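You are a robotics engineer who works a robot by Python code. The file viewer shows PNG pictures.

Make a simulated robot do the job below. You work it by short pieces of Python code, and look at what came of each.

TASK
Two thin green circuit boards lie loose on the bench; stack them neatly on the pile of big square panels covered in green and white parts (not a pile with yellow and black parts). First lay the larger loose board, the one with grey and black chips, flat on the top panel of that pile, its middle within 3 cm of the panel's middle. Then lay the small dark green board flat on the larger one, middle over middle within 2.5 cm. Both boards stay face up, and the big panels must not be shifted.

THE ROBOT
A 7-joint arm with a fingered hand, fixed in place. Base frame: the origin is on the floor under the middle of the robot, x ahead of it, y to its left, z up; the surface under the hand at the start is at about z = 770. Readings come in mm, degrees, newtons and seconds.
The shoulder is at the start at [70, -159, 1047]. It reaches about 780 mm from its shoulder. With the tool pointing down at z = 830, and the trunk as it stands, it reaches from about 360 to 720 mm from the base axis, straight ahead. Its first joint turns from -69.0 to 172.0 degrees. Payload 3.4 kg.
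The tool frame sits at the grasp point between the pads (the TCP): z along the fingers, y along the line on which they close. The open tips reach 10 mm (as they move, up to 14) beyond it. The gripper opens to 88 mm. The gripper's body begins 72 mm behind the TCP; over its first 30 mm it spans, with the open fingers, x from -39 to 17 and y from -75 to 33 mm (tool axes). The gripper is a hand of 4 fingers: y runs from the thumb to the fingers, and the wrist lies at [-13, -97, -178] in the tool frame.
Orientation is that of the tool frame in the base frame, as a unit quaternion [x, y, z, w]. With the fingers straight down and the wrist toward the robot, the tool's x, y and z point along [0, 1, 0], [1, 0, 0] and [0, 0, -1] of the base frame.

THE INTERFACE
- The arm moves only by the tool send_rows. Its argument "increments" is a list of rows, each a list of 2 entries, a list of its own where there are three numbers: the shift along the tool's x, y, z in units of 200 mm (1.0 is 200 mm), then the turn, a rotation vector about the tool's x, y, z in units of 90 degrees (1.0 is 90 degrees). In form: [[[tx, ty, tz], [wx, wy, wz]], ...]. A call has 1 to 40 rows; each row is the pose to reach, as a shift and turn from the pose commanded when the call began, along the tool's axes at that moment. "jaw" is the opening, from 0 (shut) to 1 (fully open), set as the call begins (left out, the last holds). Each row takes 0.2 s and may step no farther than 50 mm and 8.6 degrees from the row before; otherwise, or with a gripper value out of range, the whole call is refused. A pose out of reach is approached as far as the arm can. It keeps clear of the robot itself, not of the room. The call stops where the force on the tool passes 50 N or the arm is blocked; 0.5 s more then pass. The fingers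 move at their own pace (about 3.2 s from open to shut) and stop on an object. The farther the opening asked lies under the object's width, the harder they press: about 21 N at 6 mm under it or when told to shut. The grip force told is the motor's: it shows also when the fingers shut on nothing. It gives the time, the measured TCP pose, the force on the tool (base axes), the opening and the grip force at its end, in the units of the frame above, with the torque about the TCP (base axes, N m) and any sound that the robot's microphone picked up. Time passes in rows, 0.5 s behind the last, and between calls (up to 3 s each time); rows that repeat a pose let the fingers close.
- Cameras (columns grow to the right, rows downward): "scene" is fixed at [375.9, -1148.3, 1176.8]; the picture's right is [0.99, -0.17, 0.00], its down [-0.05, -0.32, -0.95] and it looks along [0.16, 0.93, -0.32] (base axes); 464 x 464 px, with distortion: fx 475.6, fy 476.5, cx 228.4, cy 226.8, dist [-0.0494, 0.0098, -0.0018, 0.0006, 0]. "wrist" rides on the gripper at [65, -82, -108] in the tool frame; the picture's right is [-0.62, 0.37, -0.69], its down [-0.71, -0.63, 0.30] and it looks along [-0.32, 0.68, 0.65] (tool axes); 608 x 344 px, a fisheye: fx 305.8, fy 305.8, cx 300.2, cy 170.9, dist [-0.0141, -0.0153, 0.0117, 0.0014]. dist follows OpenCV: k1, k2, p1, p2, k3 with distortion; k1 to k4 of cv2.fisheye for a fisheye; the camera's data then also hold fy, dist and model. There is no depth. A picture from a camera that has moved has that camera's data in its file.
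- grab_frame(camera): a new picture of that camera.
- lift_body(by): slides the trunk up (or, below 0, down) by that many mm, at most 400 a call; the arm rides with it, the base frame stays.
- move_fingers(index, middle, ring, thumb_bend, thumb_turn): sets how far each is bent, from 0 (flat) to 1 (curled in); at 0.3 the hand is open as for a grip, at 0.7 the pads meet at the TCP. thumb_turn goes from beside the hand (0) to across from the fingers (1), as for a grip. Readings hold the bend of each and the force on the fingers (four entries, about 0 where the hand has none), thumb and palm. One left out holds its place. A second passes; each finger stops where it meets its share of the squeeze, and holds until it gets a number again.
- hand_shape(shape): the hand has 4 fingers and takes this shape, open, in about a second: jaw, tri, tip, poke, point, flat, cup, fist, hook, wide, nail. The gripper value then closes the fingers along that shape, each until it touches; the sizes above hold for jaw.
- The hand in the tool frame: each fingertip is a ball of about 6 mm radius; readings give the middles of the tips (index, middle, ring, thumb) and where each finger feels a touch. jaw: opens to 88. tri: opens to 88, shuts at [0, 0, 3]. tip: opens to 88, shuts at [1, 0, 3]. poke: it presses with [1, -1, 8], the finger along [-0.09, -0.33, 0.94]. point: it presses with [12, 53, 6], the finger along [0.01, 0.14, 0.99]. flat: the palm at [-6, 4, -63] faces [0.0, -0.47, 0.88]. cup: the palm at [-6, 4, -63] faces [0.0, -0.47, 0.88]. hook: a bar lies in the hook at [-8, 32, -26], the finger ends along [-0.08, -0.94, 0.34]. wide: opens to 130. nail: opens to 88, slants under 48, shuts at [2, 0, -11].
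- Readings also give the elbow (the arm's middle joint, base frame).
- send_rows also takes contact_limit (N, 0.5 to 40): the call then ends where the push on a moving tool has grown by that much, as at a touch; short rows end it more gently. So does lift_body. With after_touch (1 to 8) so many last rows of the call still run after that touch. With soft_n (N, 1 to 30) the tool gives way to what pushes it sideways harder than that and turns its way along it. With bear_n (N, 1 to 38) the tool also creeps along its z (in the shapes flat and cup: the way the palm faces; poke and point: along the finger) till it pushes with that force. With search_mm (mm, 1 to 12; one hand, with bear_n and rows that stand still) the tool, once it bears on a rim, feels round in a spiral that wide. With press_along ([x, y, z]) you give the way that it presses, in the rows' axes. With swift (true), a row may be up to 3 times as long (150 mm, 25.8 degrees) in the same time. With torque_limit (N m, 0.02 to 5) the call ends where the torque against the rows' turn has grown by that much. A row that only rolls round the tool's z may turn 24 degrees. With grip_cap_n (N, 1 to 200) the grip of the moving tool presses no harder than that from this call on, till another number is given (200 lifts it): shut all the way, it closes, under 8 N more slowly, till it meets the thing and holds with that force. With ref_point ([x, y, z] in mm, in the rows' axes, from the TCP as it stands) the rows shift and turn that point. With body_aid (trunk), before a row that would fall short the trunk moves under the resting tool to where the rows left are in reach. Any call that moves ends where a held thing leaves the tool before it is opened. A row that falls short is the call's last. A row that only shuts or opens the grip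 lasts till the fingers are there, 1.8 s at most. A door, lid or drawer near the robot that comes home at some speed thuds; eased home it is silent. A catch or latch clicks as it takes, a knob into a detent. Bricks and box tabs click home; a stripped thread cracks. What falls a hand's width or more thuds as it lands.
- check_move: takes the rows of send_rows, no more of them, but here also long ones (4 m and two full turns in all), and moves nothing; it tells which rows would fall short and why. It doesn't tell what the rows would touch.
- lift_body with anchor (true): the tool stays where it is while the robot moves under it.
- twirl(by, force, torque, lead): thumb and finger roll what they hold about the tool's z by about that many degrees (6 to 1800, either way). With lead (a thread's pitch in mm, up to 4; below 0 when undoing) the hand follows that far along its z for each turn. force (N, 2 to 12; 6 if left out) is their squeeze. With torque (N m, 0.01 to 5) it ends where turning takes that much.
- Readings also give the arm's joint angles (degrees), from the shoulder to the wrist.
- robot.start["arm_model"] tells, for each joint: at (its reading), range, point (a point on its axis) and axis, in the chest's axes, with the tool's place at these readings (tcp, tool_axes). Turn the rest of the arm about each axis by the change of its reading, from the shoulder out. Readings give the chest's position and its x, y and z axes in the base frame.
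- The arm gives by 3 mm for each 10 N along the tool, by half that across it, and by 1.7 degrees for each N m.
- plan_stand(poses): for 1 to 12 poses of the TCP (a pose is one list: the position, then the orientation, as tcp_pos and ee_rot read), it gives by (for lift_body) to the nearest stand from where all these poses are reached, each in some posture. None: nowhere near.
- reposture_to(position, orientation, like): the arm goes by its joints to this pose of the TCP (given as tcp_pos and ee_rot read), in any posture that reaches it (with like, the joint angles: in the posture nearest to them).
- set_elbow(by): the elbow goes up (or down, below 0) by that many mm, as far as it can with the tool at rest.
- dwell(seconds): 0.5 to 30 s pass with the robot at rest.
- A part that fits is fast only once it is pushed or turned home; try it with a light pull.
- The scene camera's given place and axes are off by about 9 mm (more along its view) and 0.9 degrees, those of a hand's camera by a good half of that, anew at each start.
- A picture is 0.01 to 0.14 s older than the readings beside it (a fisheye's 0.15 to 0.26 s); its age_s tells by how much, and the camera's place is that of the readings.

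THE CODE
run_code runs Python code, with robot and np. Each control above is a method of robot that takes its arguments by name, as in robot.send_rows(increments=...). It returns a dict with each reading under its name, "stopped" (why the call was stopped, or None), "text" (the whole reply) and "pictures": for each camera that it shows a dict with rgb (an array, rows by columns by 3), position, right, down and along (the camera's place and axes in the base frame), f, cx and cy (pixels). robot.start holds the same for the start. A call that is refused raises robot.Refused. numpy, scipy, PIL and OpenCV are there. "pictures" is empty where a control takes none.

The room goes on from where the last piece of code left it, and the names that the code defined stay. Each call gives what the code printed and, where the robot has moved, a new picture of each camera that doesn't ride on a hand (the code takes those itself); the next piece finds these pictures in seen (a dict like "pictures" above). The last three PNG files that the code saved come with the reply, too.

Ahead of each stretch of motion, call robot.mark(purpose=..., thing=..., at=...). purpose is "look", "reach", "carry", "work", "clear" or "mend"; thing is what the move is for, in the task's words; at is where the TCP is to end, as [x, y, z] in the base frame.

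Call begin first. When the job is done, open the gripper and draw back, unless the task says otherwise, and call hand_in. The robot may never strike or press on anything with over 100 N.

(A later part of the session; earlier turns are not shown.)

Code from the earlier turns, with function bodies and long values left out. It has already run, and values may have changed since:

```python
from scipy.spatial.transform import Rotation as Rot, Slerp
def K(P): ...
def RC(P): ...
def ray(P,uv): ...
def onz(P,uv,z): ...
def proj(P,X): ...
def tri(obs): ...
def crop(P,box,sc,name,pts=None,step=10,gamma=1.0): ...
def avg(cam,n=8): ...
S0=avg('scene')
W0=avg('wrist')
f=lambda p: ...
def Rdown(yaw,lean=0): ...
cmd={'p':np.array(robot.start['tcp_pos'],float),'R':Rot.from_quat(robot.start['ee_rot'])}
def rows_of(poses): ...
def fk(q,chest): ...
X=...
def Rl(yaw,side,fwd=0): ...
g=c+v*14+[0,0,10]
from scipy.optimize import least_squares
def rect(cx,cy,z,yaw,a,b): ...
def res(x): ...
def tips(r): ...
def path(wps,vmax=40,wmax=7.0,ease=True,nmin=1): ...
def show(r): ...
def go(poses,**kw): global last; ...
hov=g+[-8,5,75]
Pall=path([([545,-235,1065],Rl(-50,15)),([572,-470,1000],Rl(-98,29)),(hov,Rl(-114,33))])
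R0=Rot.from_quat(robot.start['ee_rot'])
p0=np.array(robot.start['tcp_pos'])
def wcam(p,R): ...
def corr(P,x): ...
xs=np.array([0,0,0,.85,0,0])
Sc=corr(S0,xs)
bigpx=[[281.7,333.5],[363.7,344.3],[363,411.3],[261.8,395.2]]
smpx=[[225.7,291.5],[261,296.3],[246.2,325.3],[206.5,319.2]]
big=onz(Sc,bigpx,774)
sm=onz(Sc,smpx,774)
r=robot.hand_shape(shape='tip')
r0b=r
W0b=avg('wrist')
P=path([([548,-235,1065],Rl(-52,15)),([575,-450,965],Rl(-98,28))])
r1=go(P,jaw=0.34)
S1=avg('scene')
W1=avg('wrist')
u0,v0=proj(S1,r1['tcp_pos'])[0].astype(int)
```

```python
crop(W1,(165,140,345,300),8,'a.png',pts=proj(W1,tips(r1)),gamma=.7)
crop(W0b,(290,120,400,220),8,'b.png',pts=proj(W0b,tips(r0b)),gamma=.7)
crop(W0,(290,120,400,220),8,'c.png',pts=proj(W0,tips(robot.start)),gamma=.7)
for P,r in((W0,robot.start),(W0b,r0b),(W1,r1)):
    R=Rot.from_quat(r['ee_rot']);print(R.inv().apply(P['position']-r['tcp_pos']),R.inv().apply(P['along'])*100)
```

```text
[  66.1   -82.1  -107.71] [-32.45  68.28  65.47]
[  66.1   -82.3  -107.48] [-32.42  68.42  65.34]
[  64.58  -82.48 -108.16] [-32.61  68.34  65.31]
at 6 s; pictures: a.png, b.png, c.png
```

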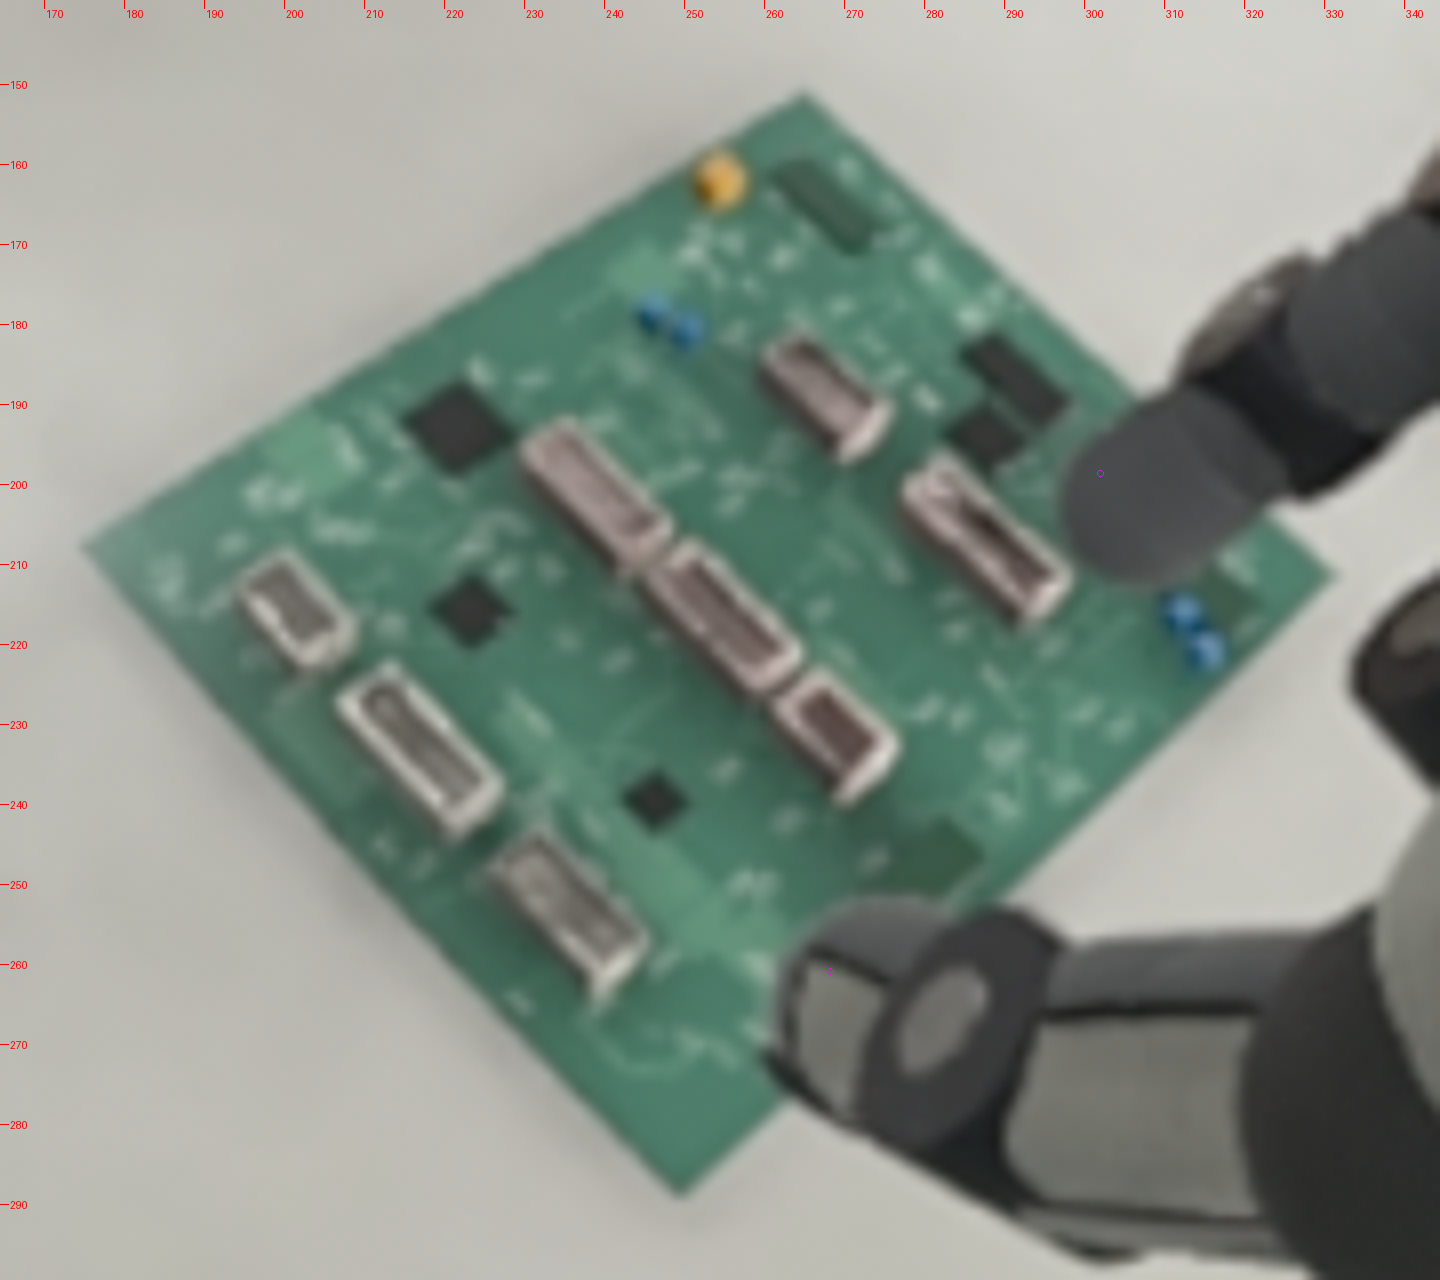

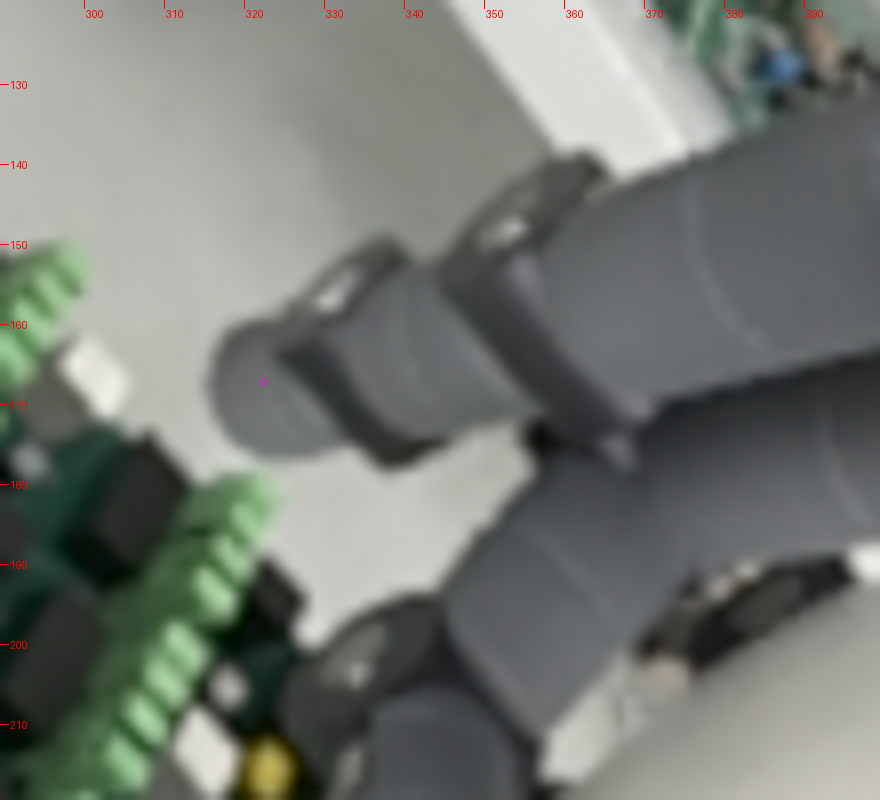

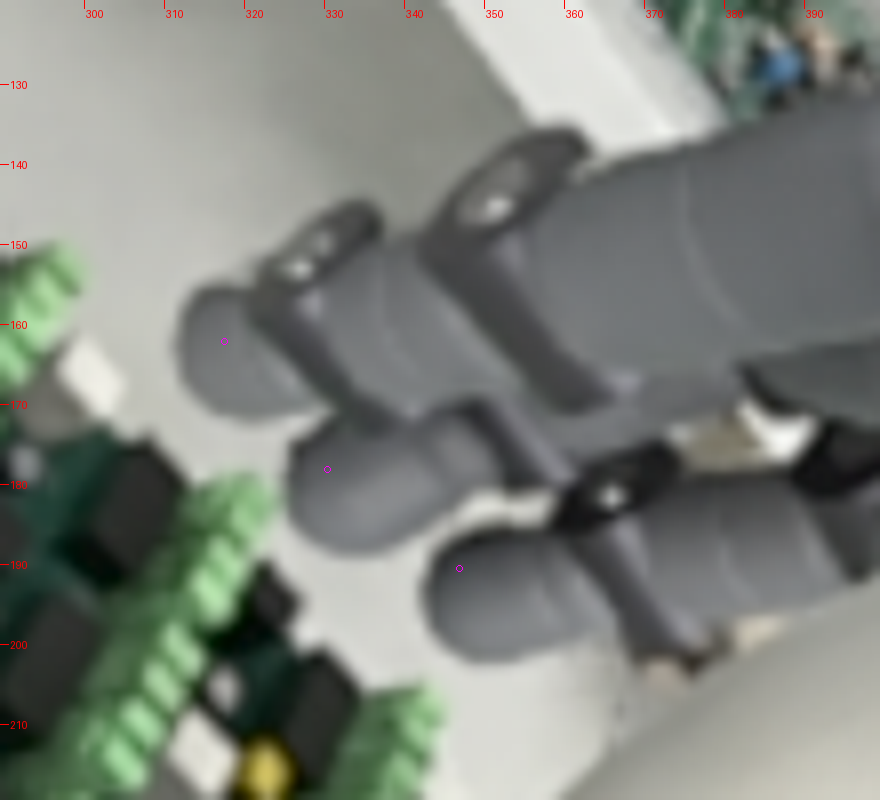

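```python
# observations: (picture, kind, id, uv, sigma)
T0=tips(robot.start);T0b=tips(r0b);T1=tips(r1)
OBS=[(W0,'fix',T0[0],[320.3,163.2],1.5),(W0,'fix',T0[1],[334.2,179.8],1.5),(W0,'fix',T0[2],[350.7,193.6],1.5),(W0b,'fix',T0b[0],[324.5,168],1.5),
(W1,'fix',T1[0],[306.6,202.3],1.2),(W1,'fix',T1[3],[273.5,264.5],2),
(S0,'fix',T0[3],[195.3,105.2],.6),(S0,'fix',T0[1],[236.8,105.4],.8),(S1,'fix',T1[0],[283.8,218.6],.9)]
for i,uv in enumerate(bigpx):OBS.append((S0,'big',i,uv,.5))
for i,uv in enumerate([[249.5,289.5],[174.3,207.5],[265,150.5],[331.8,211.3]]):OBS.append((W1,'big',i,uv,.7))
for i,uv in enumerate(smpx):OBS.append((S0,'sm',i,uv,.5))
OBS.append((W1,'sm',2,[283.5,339],1.))
OBS+=[(W0,'pan',0,[75,326.5],2),(W0,'pan',1,[254,114],1.5),(S0,'pan',2,[341,199],.8),(S0,'pan',3,[185.5,207],.8)]
def cam(P,x=None):
    x=X if x is None else x
    return corr(P,x[6:12] if P['model']=='fisheye' else x[:6])
def objs(x): return dict(big=rect(*x[12:18]),sm=rect(*x[18:24]),pan=rect(*x[24:30]))
EXTRA=[]
def resid(x):
    O=objs(x);L=[]
    for P,k,i,uv,s in OBS: L+=list((proj(cam(P,x),i if k=='fix' else O[k][i])[0]-uv)/s)
    L+=list(x[:6]/[5,5,8,.6,.6,.6])+list(x[6:12]/[3,3,4,.35,.35,.35])+[(x[28]-x[29])/10,(x[14]-x[20])/2]+[f(x) for f in EXTRA]
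    return np.array(L)
X=np.r_[np.zeros(12),599,-590,774,-24,130,162,516,-391,774,-26,70,113,602,-87,916,0,334,334]
def solve():
    global X
    r=least_squares(resid,X);X=r.x;sd=np.sqrt(np.diag(np.linalg.inv(r.jac.T@r.jac)))
    for n,i in zip(('scene','wrist','big','sm','pan'),range(0,30,6)):print(n,X[i:i+6],'+-',sd[i:i+6])
    print(r.fun.round(1))
solve()
```

```text
scene [-4.36 -5.84  2.07  0.64  0.01  0.58] +- [3.03 2.85 5.96 0.18 0.19 0.19]
wrist [-1.48 -0.14  2.34  0.38 -0.17  0.1 ] +- [0.86 0.88 1.72 0.26 0.26 0.23]
big [ 596.75 -582.55  769.1   -25.19  131.38  162.  ] +- [1.11 1.69 2.29 0.23 1.24 1.4 ]
sm [ 513.76 -374.07  768.34  -26.66   71.51  113.8 ] +- [1.14 1.81 2.4  0.51 1.12 2.1 ]
pan [601.2  -79.3  926.46  -0.04 324.33 326.19] +- [1.98 3.71 2.47 0.37 3.3  7.53]
[ 0.6  0.7 -0.   0.4  0.1 -0.5  1.2  0.9 -0.6 -0.8 -0.7  0.1  0.7  0.1 -0.4  0.1  0.8 -0.5 -0.1  0.6  0.2 -0.  -0.4 -0.   0.  -0.2 -0.   0.1 -0.3  0.  -0.1
 -0.1  0.1 -0.3 -0.1  0.4  0.3 -0.3 -0.4 -0.6 -0.   0.3 -0.2 -0.3  0.9 -0.3 -0.6 -0.2  0.2 -0.5 -0.6  0.3 -0.9 -1.2  0.3  1.1  0.   1.  -0.5 -0.   0.6  1.1
 -0.5  0.3 -0.2  0.4]
at 6 s; pictures: none, as the robot has not moved
```

```python
def frame(x):
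    t=np.radians(x[3]);u=np.array([np.cos(t),np.sin(t),0]);return np.array(x[:3]),u,np.array([-u[1],u[0],0])
c,u,v=frame(X[12:18]);ez=np.array([0,0,1.])
for a,b in(([306.5,353.2],[259.5,226.5]),([322.7,355.5],[245.5,211.5]),([322.7,358.7],[251,207]),([305.7,356.5],[264.7,221.7]),([289.3,371.5],[298.6,211.7]),([309.7,374.5],[282.5,196])):
    Q,e=tri([(cam(S0),np.array(a)),(cam(W1),np.array(b))]);print(np.array([(Q-c)@u,(Q-c)@v,(Q-c)[2]]),e)
for n,px in dict(r1m=[[316.5,345],[332,347.3]],r2l=[[292,360],[303,361.5]],r2m=[[305.5,362],[322,364.5]],r2r=[[324.7,364.7],[341.7,367]],r3l=[[289,377.5],[309,380.5]],r3r=[[317.7,382],[332.5,384.5]]).items():
    Q=onz(cam(S0),px,c[2])-c; print(n,Q@u,Q@v)
g=c+v*14.5-u*1.5+ez*11;print(g)
for side in(22,24,26,28,30,33):
    R=Rl(-115.2,side);wr=g+R.apply([-13,-97,-178])
    print(side,wr,np.linalg.norm((wr-[70,-159,1047])[:2]),np.linalg.norm((wr-[70,-159,1047])))
    print('   ',robot.check_move(increments=rows_of([(g+[0,0,40],R),(g,R)]))['text'].split('\n')[0])
for yw in(-90,0):
    print(robot.check_move(increments=rows_of([([590,-300,1020],Rl(-100/2+yw/2,26)),([601,-65,1000],Rl(yw,26)),([601,-65,960],Rl(yw,26))]))['text'].split('\n')[0])
```

```text
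[-19.    19.67   9.16] [array([-0.6,  0. ]), array([-0.5, -0.4])]
[ 5.6  18.82  9.64] [array([-0.2, -0. ]), array([-0.2, -0.2])]
[ 6.09  9.3  10.29] [array([-0.4,  0. ]), array([-0.4, -0.3])]
[-18.82  10.14   9.56] [array([-0.4, -0. ]), array([-0.3, -0.3])]
[-36.75 -34.27  10.61] [array([-0.5, -0. ]), array([-0.4, -0.3])]
[ -7.86 -34.84  11.03] [array([-0.3, -0. ]), array([-0.2, -0.2])]
r1m [-6.8  17.38] [61.07 60.28]
r2l [-38.39 -21.93] [10.62 10.76]
r2m [-18.16   6.2 ] [10.38  9.91]
r2r [10.11 34.71] [10.36 10.53]
r3l [-36.28  -8.09] [-33.32 -33.31]
r3r [ 4.04 24.43] [-33.78 -34.46]
[ 601.56 -568.79  780.1 ]
22 [ 571.62 -447.5   940.27] 578.6652253651915 588.4257104066382
    would fall short: row 1, 2 (row 1: the arm is stretched; short by 8.0 mm and 1.0 degrees; no clear posture reaches the last pose from here; it does with the tool turned by [-13.0, -27.0, 0.0] degrees about the base axes; with body_aid the robot looks for a place from which the rows are in reach)
24 [ 566.61 -445.14  937.42] 573.1422267188335 583.5227903303754
    would fall short: row 2 (row 2: the arm is stretched; short by 39.0 mm and 0.0 degrees; the last pose is in reach with the trunk moved by -50.0 mm; with body_aid the robot looks for a place from which the rows are in reach)
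26 [ 561.68 -442.82  934.39] 567.7219124342422 578.7830256530431
    would fall short: row 2 (row 2: the arm is stretched; short by 10.0 mm and 0.0 degrees; the last pose is in reach with the trunk moved by -50.0 mm; with body_aid the robot looks for a place from which the rows are in reach)
28 [ 556.86 -440.55  931.16] 562.4108755705307 574.2163011019292
    every row is in reach
30 [ 552.14 -438.33  927.75] 557.2155743368126 569.8324060212803
    every row is in reach
33 [ 545.28 -435.1   922.3 ] 549.6534010245757 563.6204350461892
    every row is in reach
every row is in reach
every row is in reach
at 6 s; pictures: scene
```

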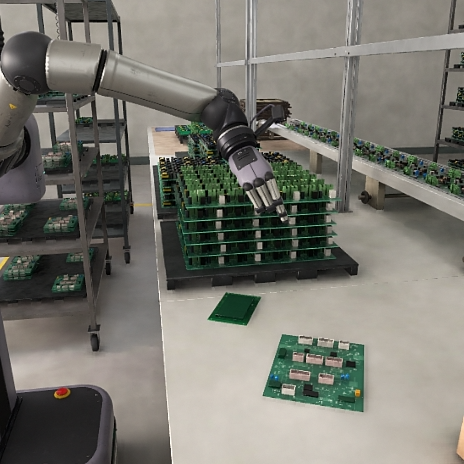

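```python
Rg=Rl(-115.2,30);g=c+v*14.6-u*2+ez*9.3
robot.mark(purpose='reach',thing='larger loose board',at=g.round().tolist())
P=path([(g+[-4,15,80],Rl(-113,30)),(g+[0,0,28],Rg)],vmax=35)
print(robot.check_move(increments=rows_of(P))['text'])
r2=go(P)
S2=avg('scene');W2=avg('wrist');T2=tips(r2)
def con(): 
    c,u,v=frame(X[12:18]);return np.array([c+u*a+v*b+ez*10 for a,b in((-18.7,19.3),(6,19.3),(6,10),(-18.7,10))])
crop(W2,(80,100,420,344),4,'a.png',pts=proj(cam(W2),np.r_[T2,objs(X)['big'],con()]),step=20,gamma=.7)
crop(S2,(245,290,375,420),10,'b.png',pts=proj(cam(S2),np.r_[T2,objs(X)['big'],con()]))
```

```text
every row is in reach
fingertips at the last pose, as now bent (base frame): [[593.0, -588.0, 805.0], [578.0, -554.0, 839.0], [566.0, -545.0, 837.0], [611.0, -550.0, 805.0]]
time: 8.7
tcp_pos: [602.1, -567.3, 808.6]
ee_rot: [0.943, -0.209, 0.253, 0.055]
contact_force: [-0.1, 0.9, -0.1]
ft_torque: [0.01, 0.0, -0.03]
gripper_width: 27.7
grasp_force: 0.2
shape: tip
bend: [0.56, 0.93, 0.95, 0.57, 1.0]
finger forces: [0.0, 0.0, 0.0, 0.1, 0.0, 0.0]
fingertips: [[-0.4, 20.8, 3.1], [-6.7, -2.5, -40.3], [-21.7, -7.1, -45.7], [0.2, -21.5, 2.7]]
joint angles: [98.3, 39.0, 26.0, 35.4, 93.7, 53.3, -47.2]
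elbow: [297.1, -323.3, 1054.7]
joints allow a turn about the tool's z of: [0.0, -90.0]
trunk travel left (down, up): [-669.0, 171.0]
chest position: [0.6, -2.2, 1046.6]
chest axes: [[1.0, 0.0, -0.0009], [0.0, 1.0, 0.0017], [0.0009, -0.0017, 1.0]]
at 9 s; pictures: scene, a.png, b.png
```

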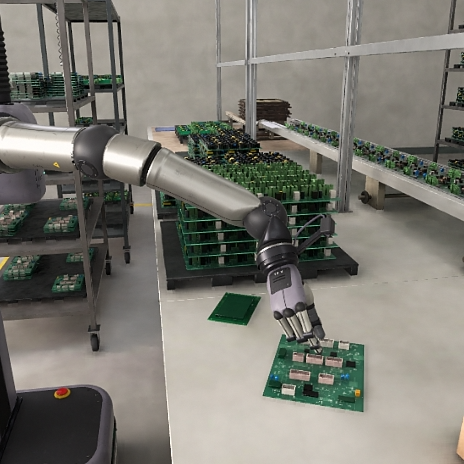

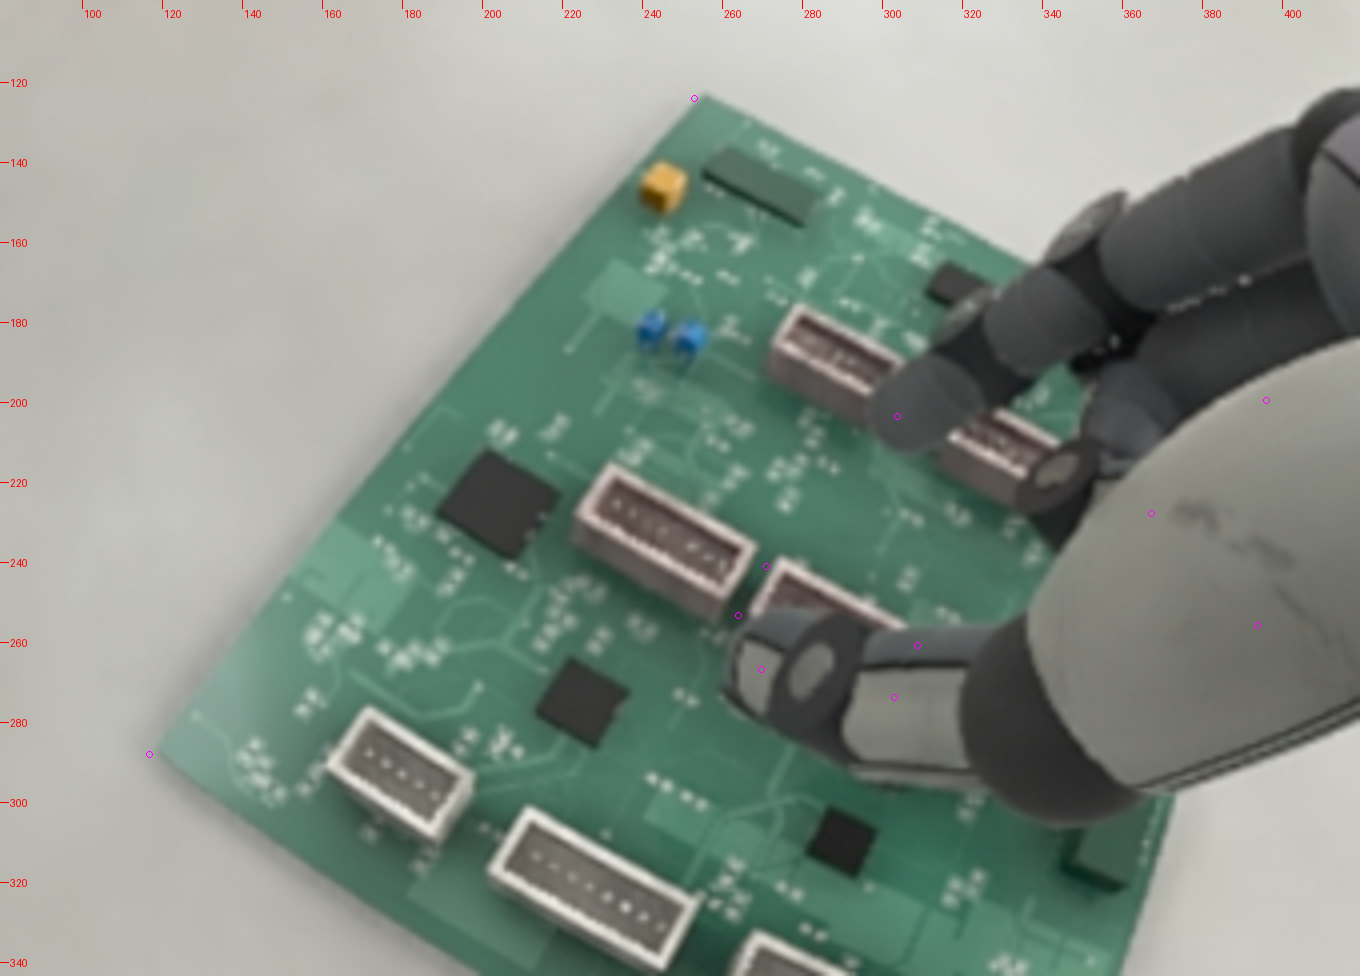

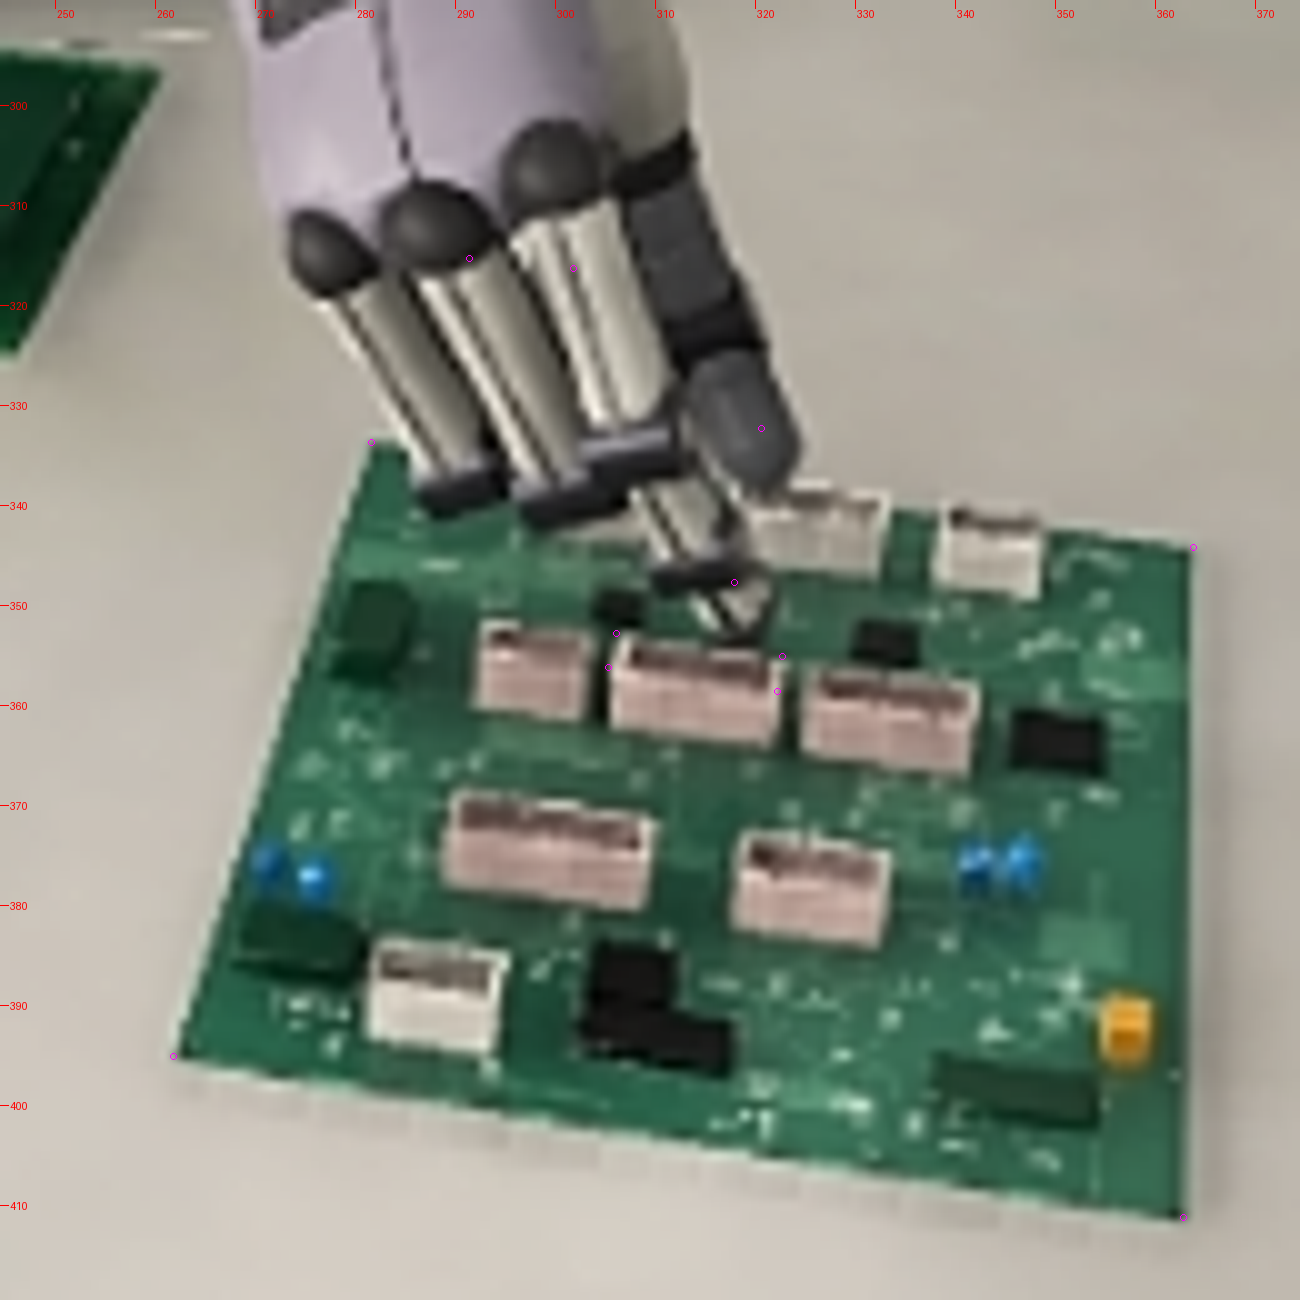

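```python
OBS+=[(S2,'fix',T2[0],[317.6,349],.8),(S2,'fix',T2[3],[320.2,334],.8),(W2,'big',1,[118.5,288],1.5),(W2,'big',2,[255.5,122.5],1.5),(W2,'fix',T2[0],[306.6,202.3],1.5)]
solve()
g2=g+[-.4,-1.0,0]
P=[(g2+[0,0,h],Rg) for h in(23,18,13,9,6,4.5,3,1.8,.6,-.6,-1.8,-3)]
r3=go(P,contact_limit=2.5)
S3=avg('scene');W3=avg('wrist');T3=tips(r3);print(T3)
crop(W3,(180,140,400,320),6,'a.png',pts=proj(cam(W3),np.r_[T3,con()]),step=20,gamma=.7)
crop(S3,(265,310,365,400),12,'b.png',pts=proj(cam(S3),np.r_[T3,con()]))
```

```text
scene [-3.87 -5.95  5.87  0.7   0.01  0.52] +- [2.77 2.77 3.03 0.17 0.18 0.17]
wrist [-2.24  0.3   1.69  0.51 -0.03  0.07] +- [0.67 0.65 1.47 0.18 0.19 0.22]
big [ 596.62 -581.94  771.11  -25.18  130.53  161.61] +- [0.67 0.82 0.94 0.21 0.8  1.01]
sm [ 514.25 -374.11  770.07  -26.6    71.11  113.41] +- [0.89 1.62 1.19 0.5  1.   2.03]
pan [601.31 -78.62 927.1    0.04 323.71 325.45] +- [1.91 3.65 2.39 0.35 3.05 7.4 ]
[ 0.9  0.7  0.2  0.4  0.3 -0.5  1.5  0.9 -0.1 -0.9 -0.2 -0.2  0.5  0.2 -0.4  0.2  0.8  0.  -0.1  0.4  0.1 -0.1 -0.6  0.1 -0.2 -0.1  0.1 -0.2 -0.  -0.   0.1
 -0.   0.1 -0.6 -0.1  0.4  0.3 -0.3 -0.5 -0.6 -0.   0.2 -0.3 -0.4  1.  -0.4 -0.8 -0.1  0.3 -0.5 -0.7  0.2  0.5  0.1  0.8 -0.6 -0.7 -0.  -0.8  0.6 -1.4  0.8
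 -0.8 -1.2  0.7  1.2  0.   0.9 -0.7  0.1  0.4  1.5 -0.1  0.2 -0.2  0.5]
time: 11.5
tcp_pos: [599.5, -570.1, 781.9]
ee_rot: [0.943, -0.208, 0.254, 0.054]
contact_force: [-0.2, -0.3, 1.6]
ft_torque: [0.06, -0.01, -0.01]
gripper_width: 28.1
grasp_force: 0.0
shape: tip
bend: [0.56, 0.93, 0.95, 0.57, 1.0]
finger forces: [0.4, 0.0, 0.1, 0.0, 1.1, 0.1]
fingertips: [[-0.4, 20.8, 3.1], [-6.7, -2.5, -40.3], [-21.7, -7.1, -45.7], [1.4, -20.7, 2.6]]
touch: [[-3.8, 22.9, 10.3], -, -, [-4.5, -23.7, 10.0]]
joint angles: [92.2, 37.8, 27.8, 30.2, 95.3, 51.3, -47.9]
elbow: [300.2, -320.8, 1031.1]
joints allow a turn about the tool's z of: [0.0, -90.0]
trunk travel left (down, up): [-669.0, 171.0]
chest position: [0.4, -2.0, 1046.6]
chest axes: [[1.0, 0.0, -0.0007], [0.0, 1.0, 0.0015], [0.0007, -0.0015, 1.0]]
stopped in row 11: the force on the tool changed by as much as was asked; the commanded pose now lies on the row's line, as far along as the tool got
[[ 591.87 -589.48  778.94]
 [ 576.89 -557.02  813.41]
 [ 564.59 -546.25  810.58]
 [ 610.47 -552.36  780.43]]
at 12 s; pictures: scene, a.png, b.png
```

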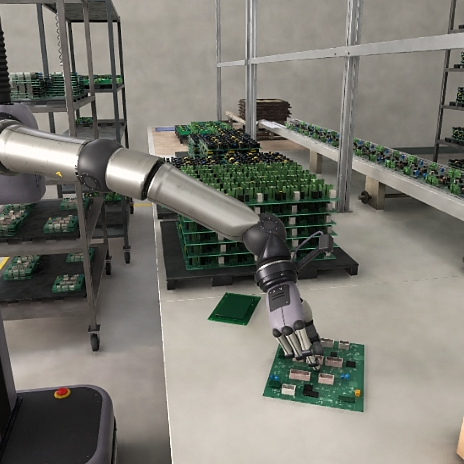

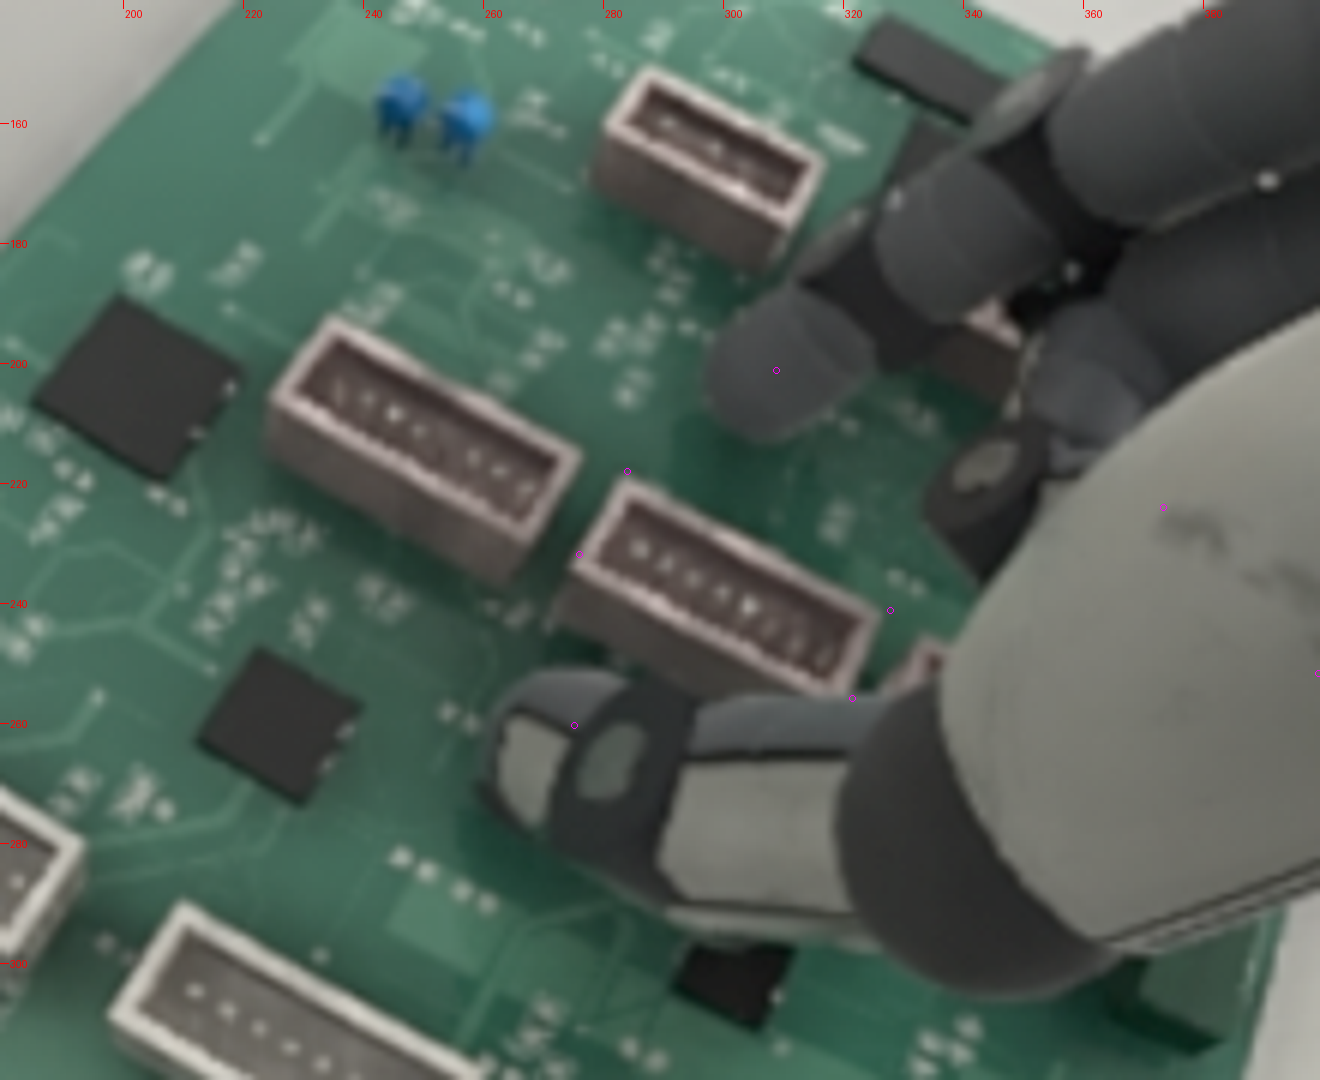

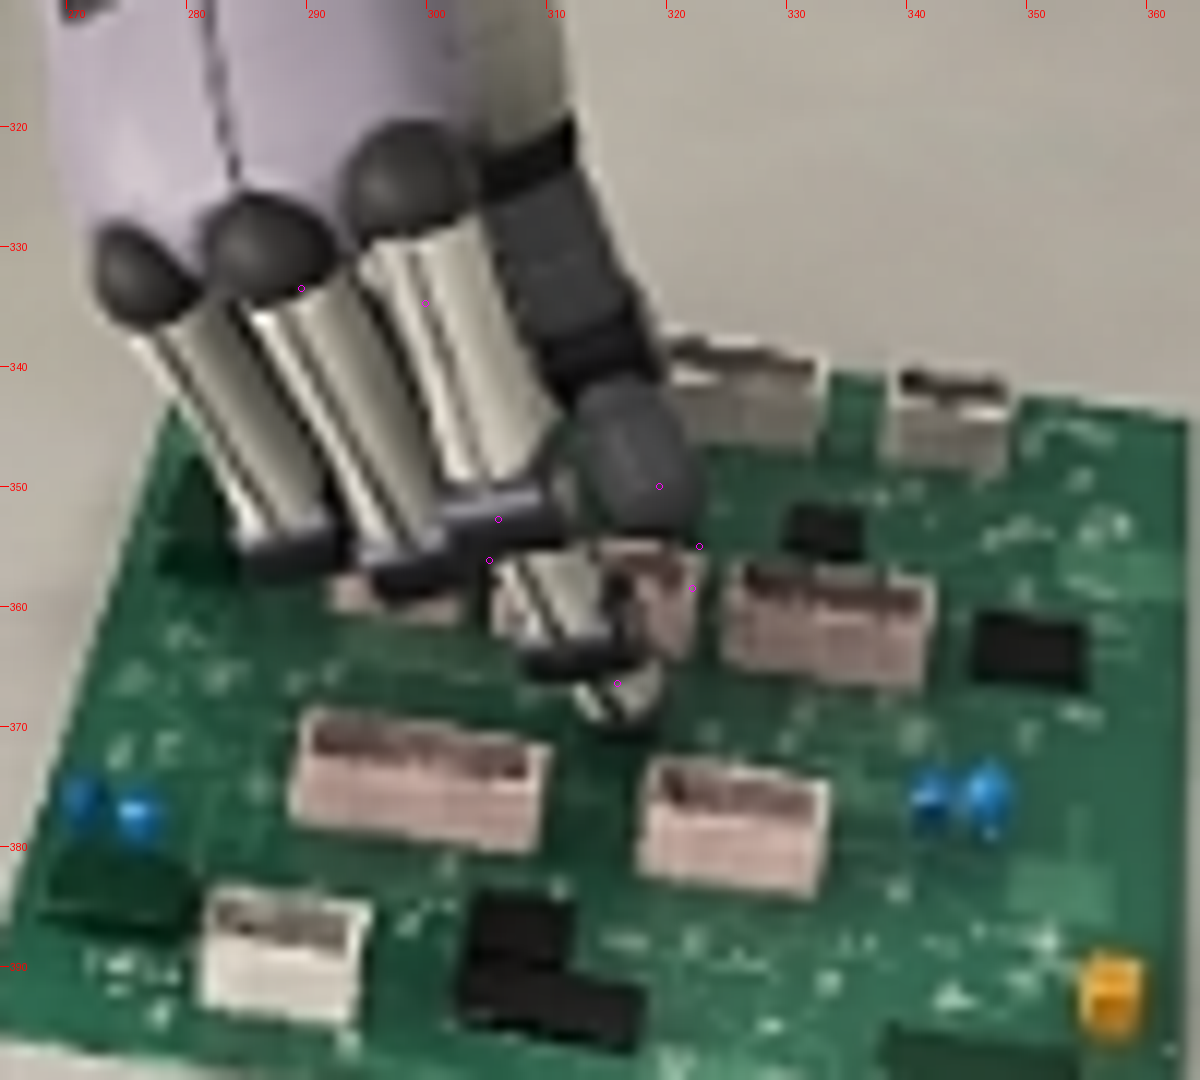

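```python
cmd['R']=Rg
Q=onz(cam(W3),[[263.5,236.7],[307.3,185]],771.1)
for q,uv in zip(Q,([266.7,230],[311.3,177])):
    hs=np.arange(5,16,.25);print(hs[np.argmin([np.linalg.norm(proj(cam(W3),q+ez*h)[0]-uv) for h in hs])])
r4=go([(cmd['p'],Rg)]*3,jaw=0,grip_cap_n=14)
S4=avg('scene');W4=avg('wrist');T4=tips(r4);print(T4)
crop(W4,(180,140,400,320),6,'a.png',step=20,gamma=.7)
crop(S4,(265,310,365,400),12,'b.png')
```

```text
7.5
7.75
time: 13.8
tcp_pos: [599.4, -570.4, 781.8]
ee_rot: [0.943, -0.208, 0.254, 0.055]
contact_force: [-0.2, 0.0, 1.1]
mean force: [0.03, 0.24, 1.59]
ft_torque: [0.0, -0.03, 0.0]
gripper_width: 4.2
grasp_force: 6.2
shape: tip
bend: [0.68, 1.0, 1.0, 0.67, 1.0]
finger forces: [7.0, 0.0, 0.0, 0.1, 8.8, 0.1]
fingertips: [[1.7, 6.5, 4.3], [-6.9, -3.0, -47.9], [-20.9, -6.0, -53.5], [0.8, -9.2, 3.3]]
touch: [[0.4, 4.0, 4.1], -, -, [-0.1, -6.7, 3.7]]
joint angles: [92.2, 37.7, 27.7, 30.1, 95.3, 51.3, -47.9]
elbow: [300.2, -320.8, 1031.1]
joints allow a turn about the tool's z of: [0.0, -90.0]
trunk travel left (down, up): [-669.0, 171.0]
chest position: [0.5, -2.2, 1046.6]
chest axes: [[1.0, -0.0001, -0.0007], [0.0001, 1.0, 0.0017], [0.0007, -0.0017, 1.0]]
[[ 599.96 -577.82  778.92]
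 [ 573.4  -555.13  819.77]
 [ 561.12 -546.14  817.6 ]
 [ 605.4  -563.03  779.37]]
at 14 s; pictures: scene, a.png, b.png
```

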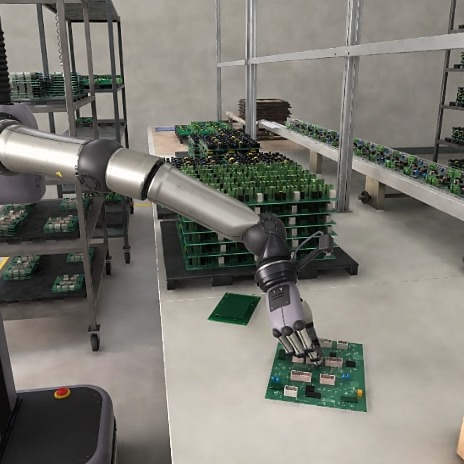

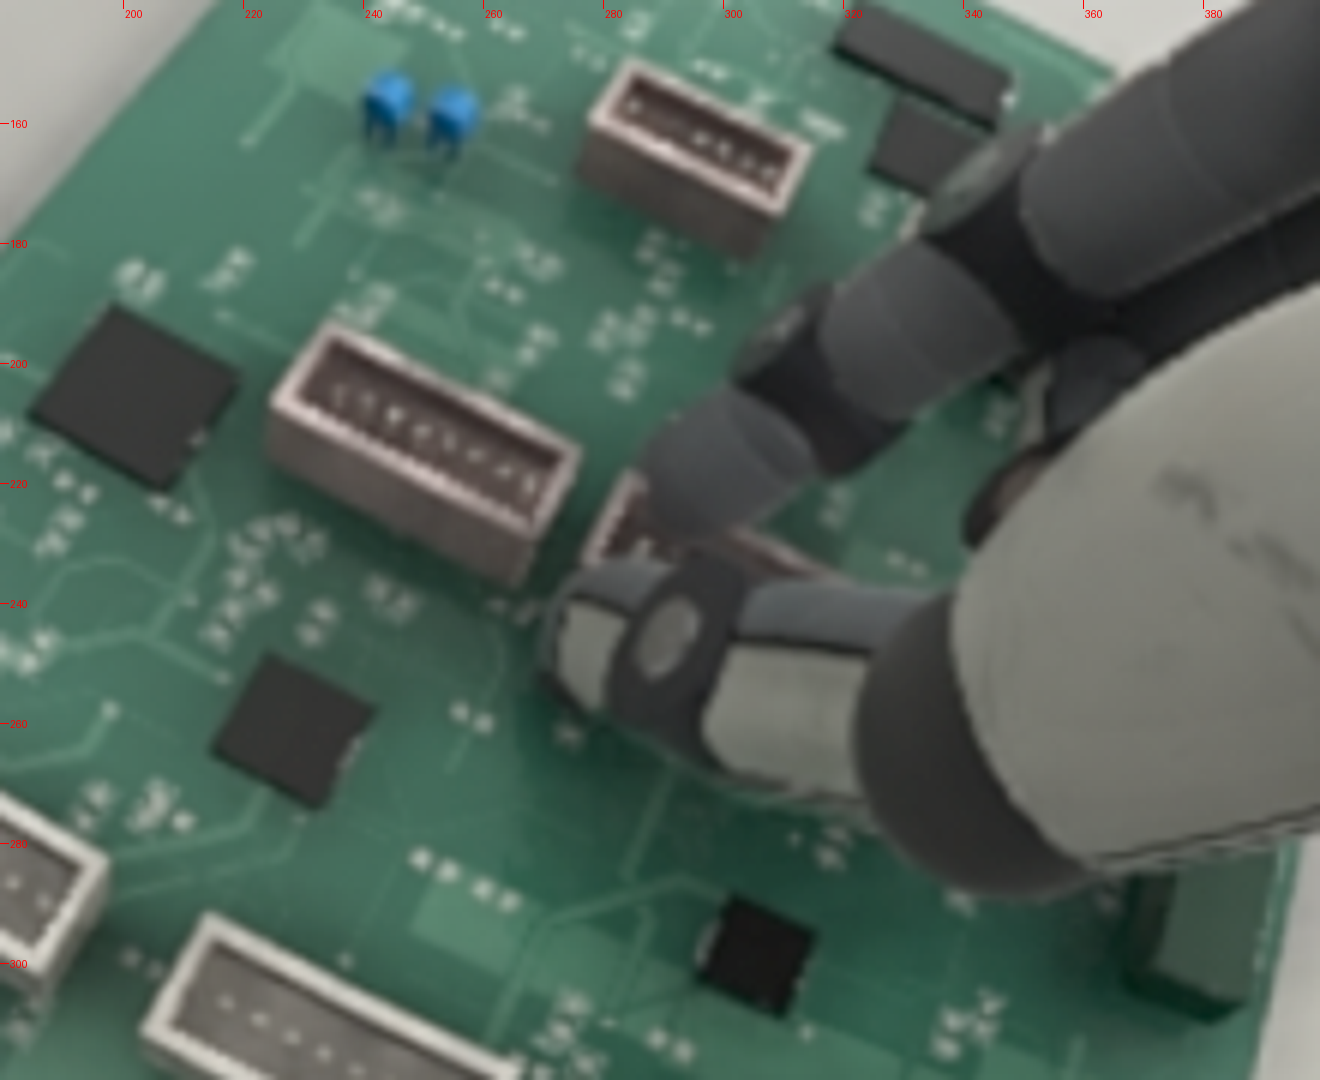

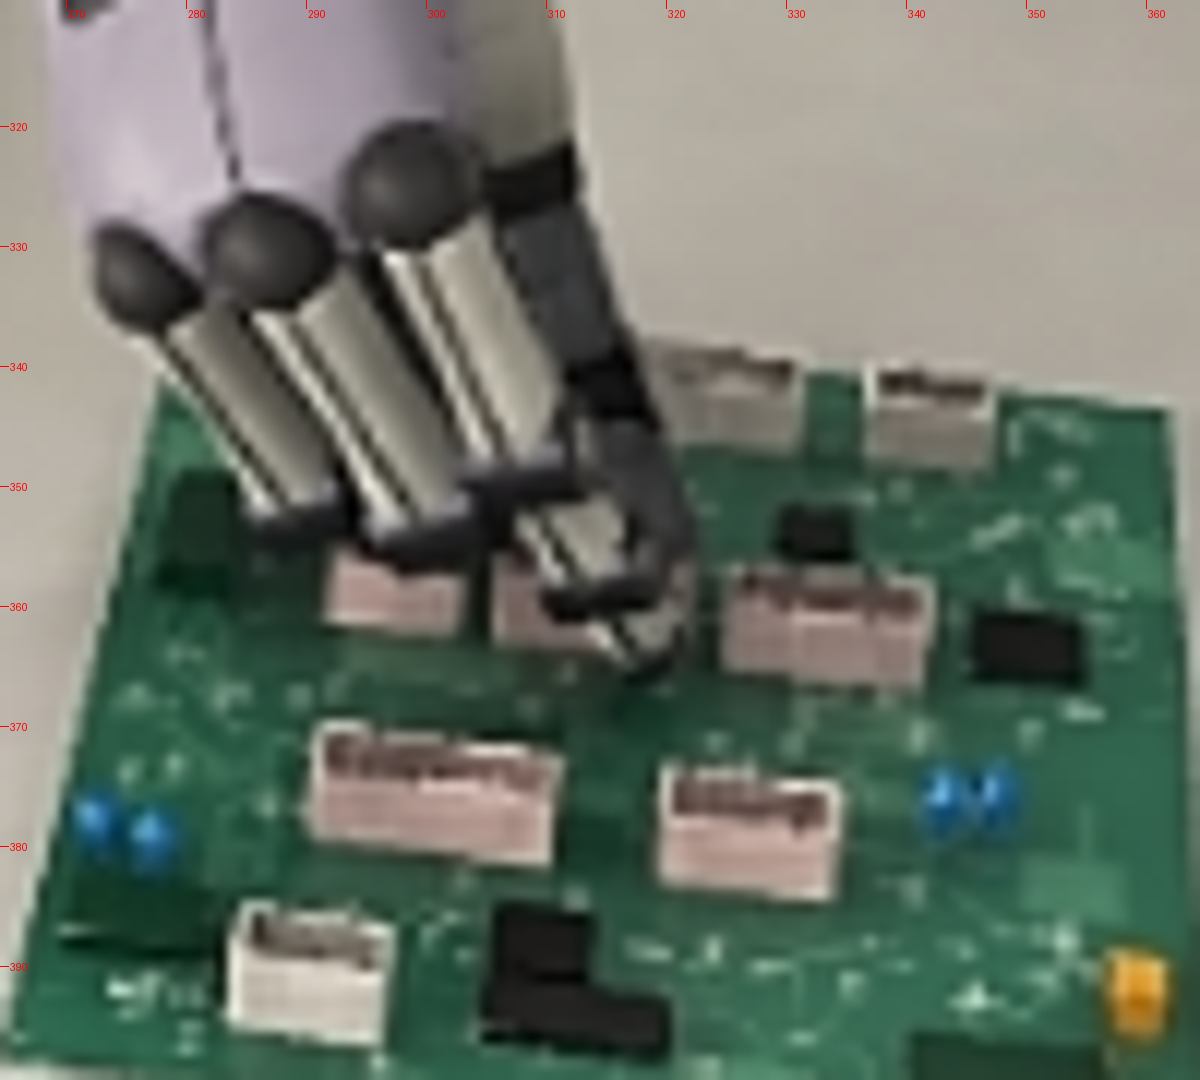

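```python
robot.mark(purpose='carry',thing='larger loose board',at=[600,-65,965])
pg=cmd['p'].copy()
r5=go([(pg+[0,0,h],Rg) for h in(1.5,3.5,6,9,13,17,20,22)])
S5=avg('scene');W5=avg('wrist')
crop(W5,(60,60,460,344),3,'a.png',step=20,gamma=.7)
crop(S5,(245,290,385,425),9,'b.png')
```

```text
time: 15.8
tcp_pos: [601.1, -568.6, 804.4]
ee_rot: [0.943, -0.208, 0.254, 0.055]
contact_force: [-0.4, 0.5, 0.1]
ft_torque: [0.0, 0.0, 0.03]
gripper_width: 3.6
grasp_force: 14.2
shape: tip
bend: [0.68, 1.0, 1.0, 0.67, 1.0]
finger forces: [13.2, 0.0, 0.0, 0.0, 14.2, 0.0]
fingertips: [[0.5, 6.7, 2.2], [-7.0, -2.4, -48.7], [-20.9, -3.6, -54.9], [0.8, -9.2, 3.3]]
touch: [[0.7, 3.9, 2.8], -, -, [1.3, -7.1, 3.4]]
joint angles: [97.1, 39.1, 26.6, 34.4, 93.7, 52.9, -47.4]
elbow: [296.4, -328.5, 1047.0]
joints allow a turn about the tool's z of: [0.0, -90.0]
trunk travel left (down, up): [-669.0, 171.0]
chest position: [0.7, -2.3, 1046.6]
chest axes: [[1.0, 0.0, -0.001], [0.0, 1.0, 0.0018], [0.001, -0.0018, 1.0]]
at 16 s; pictures: scene, a.png, b.png
```

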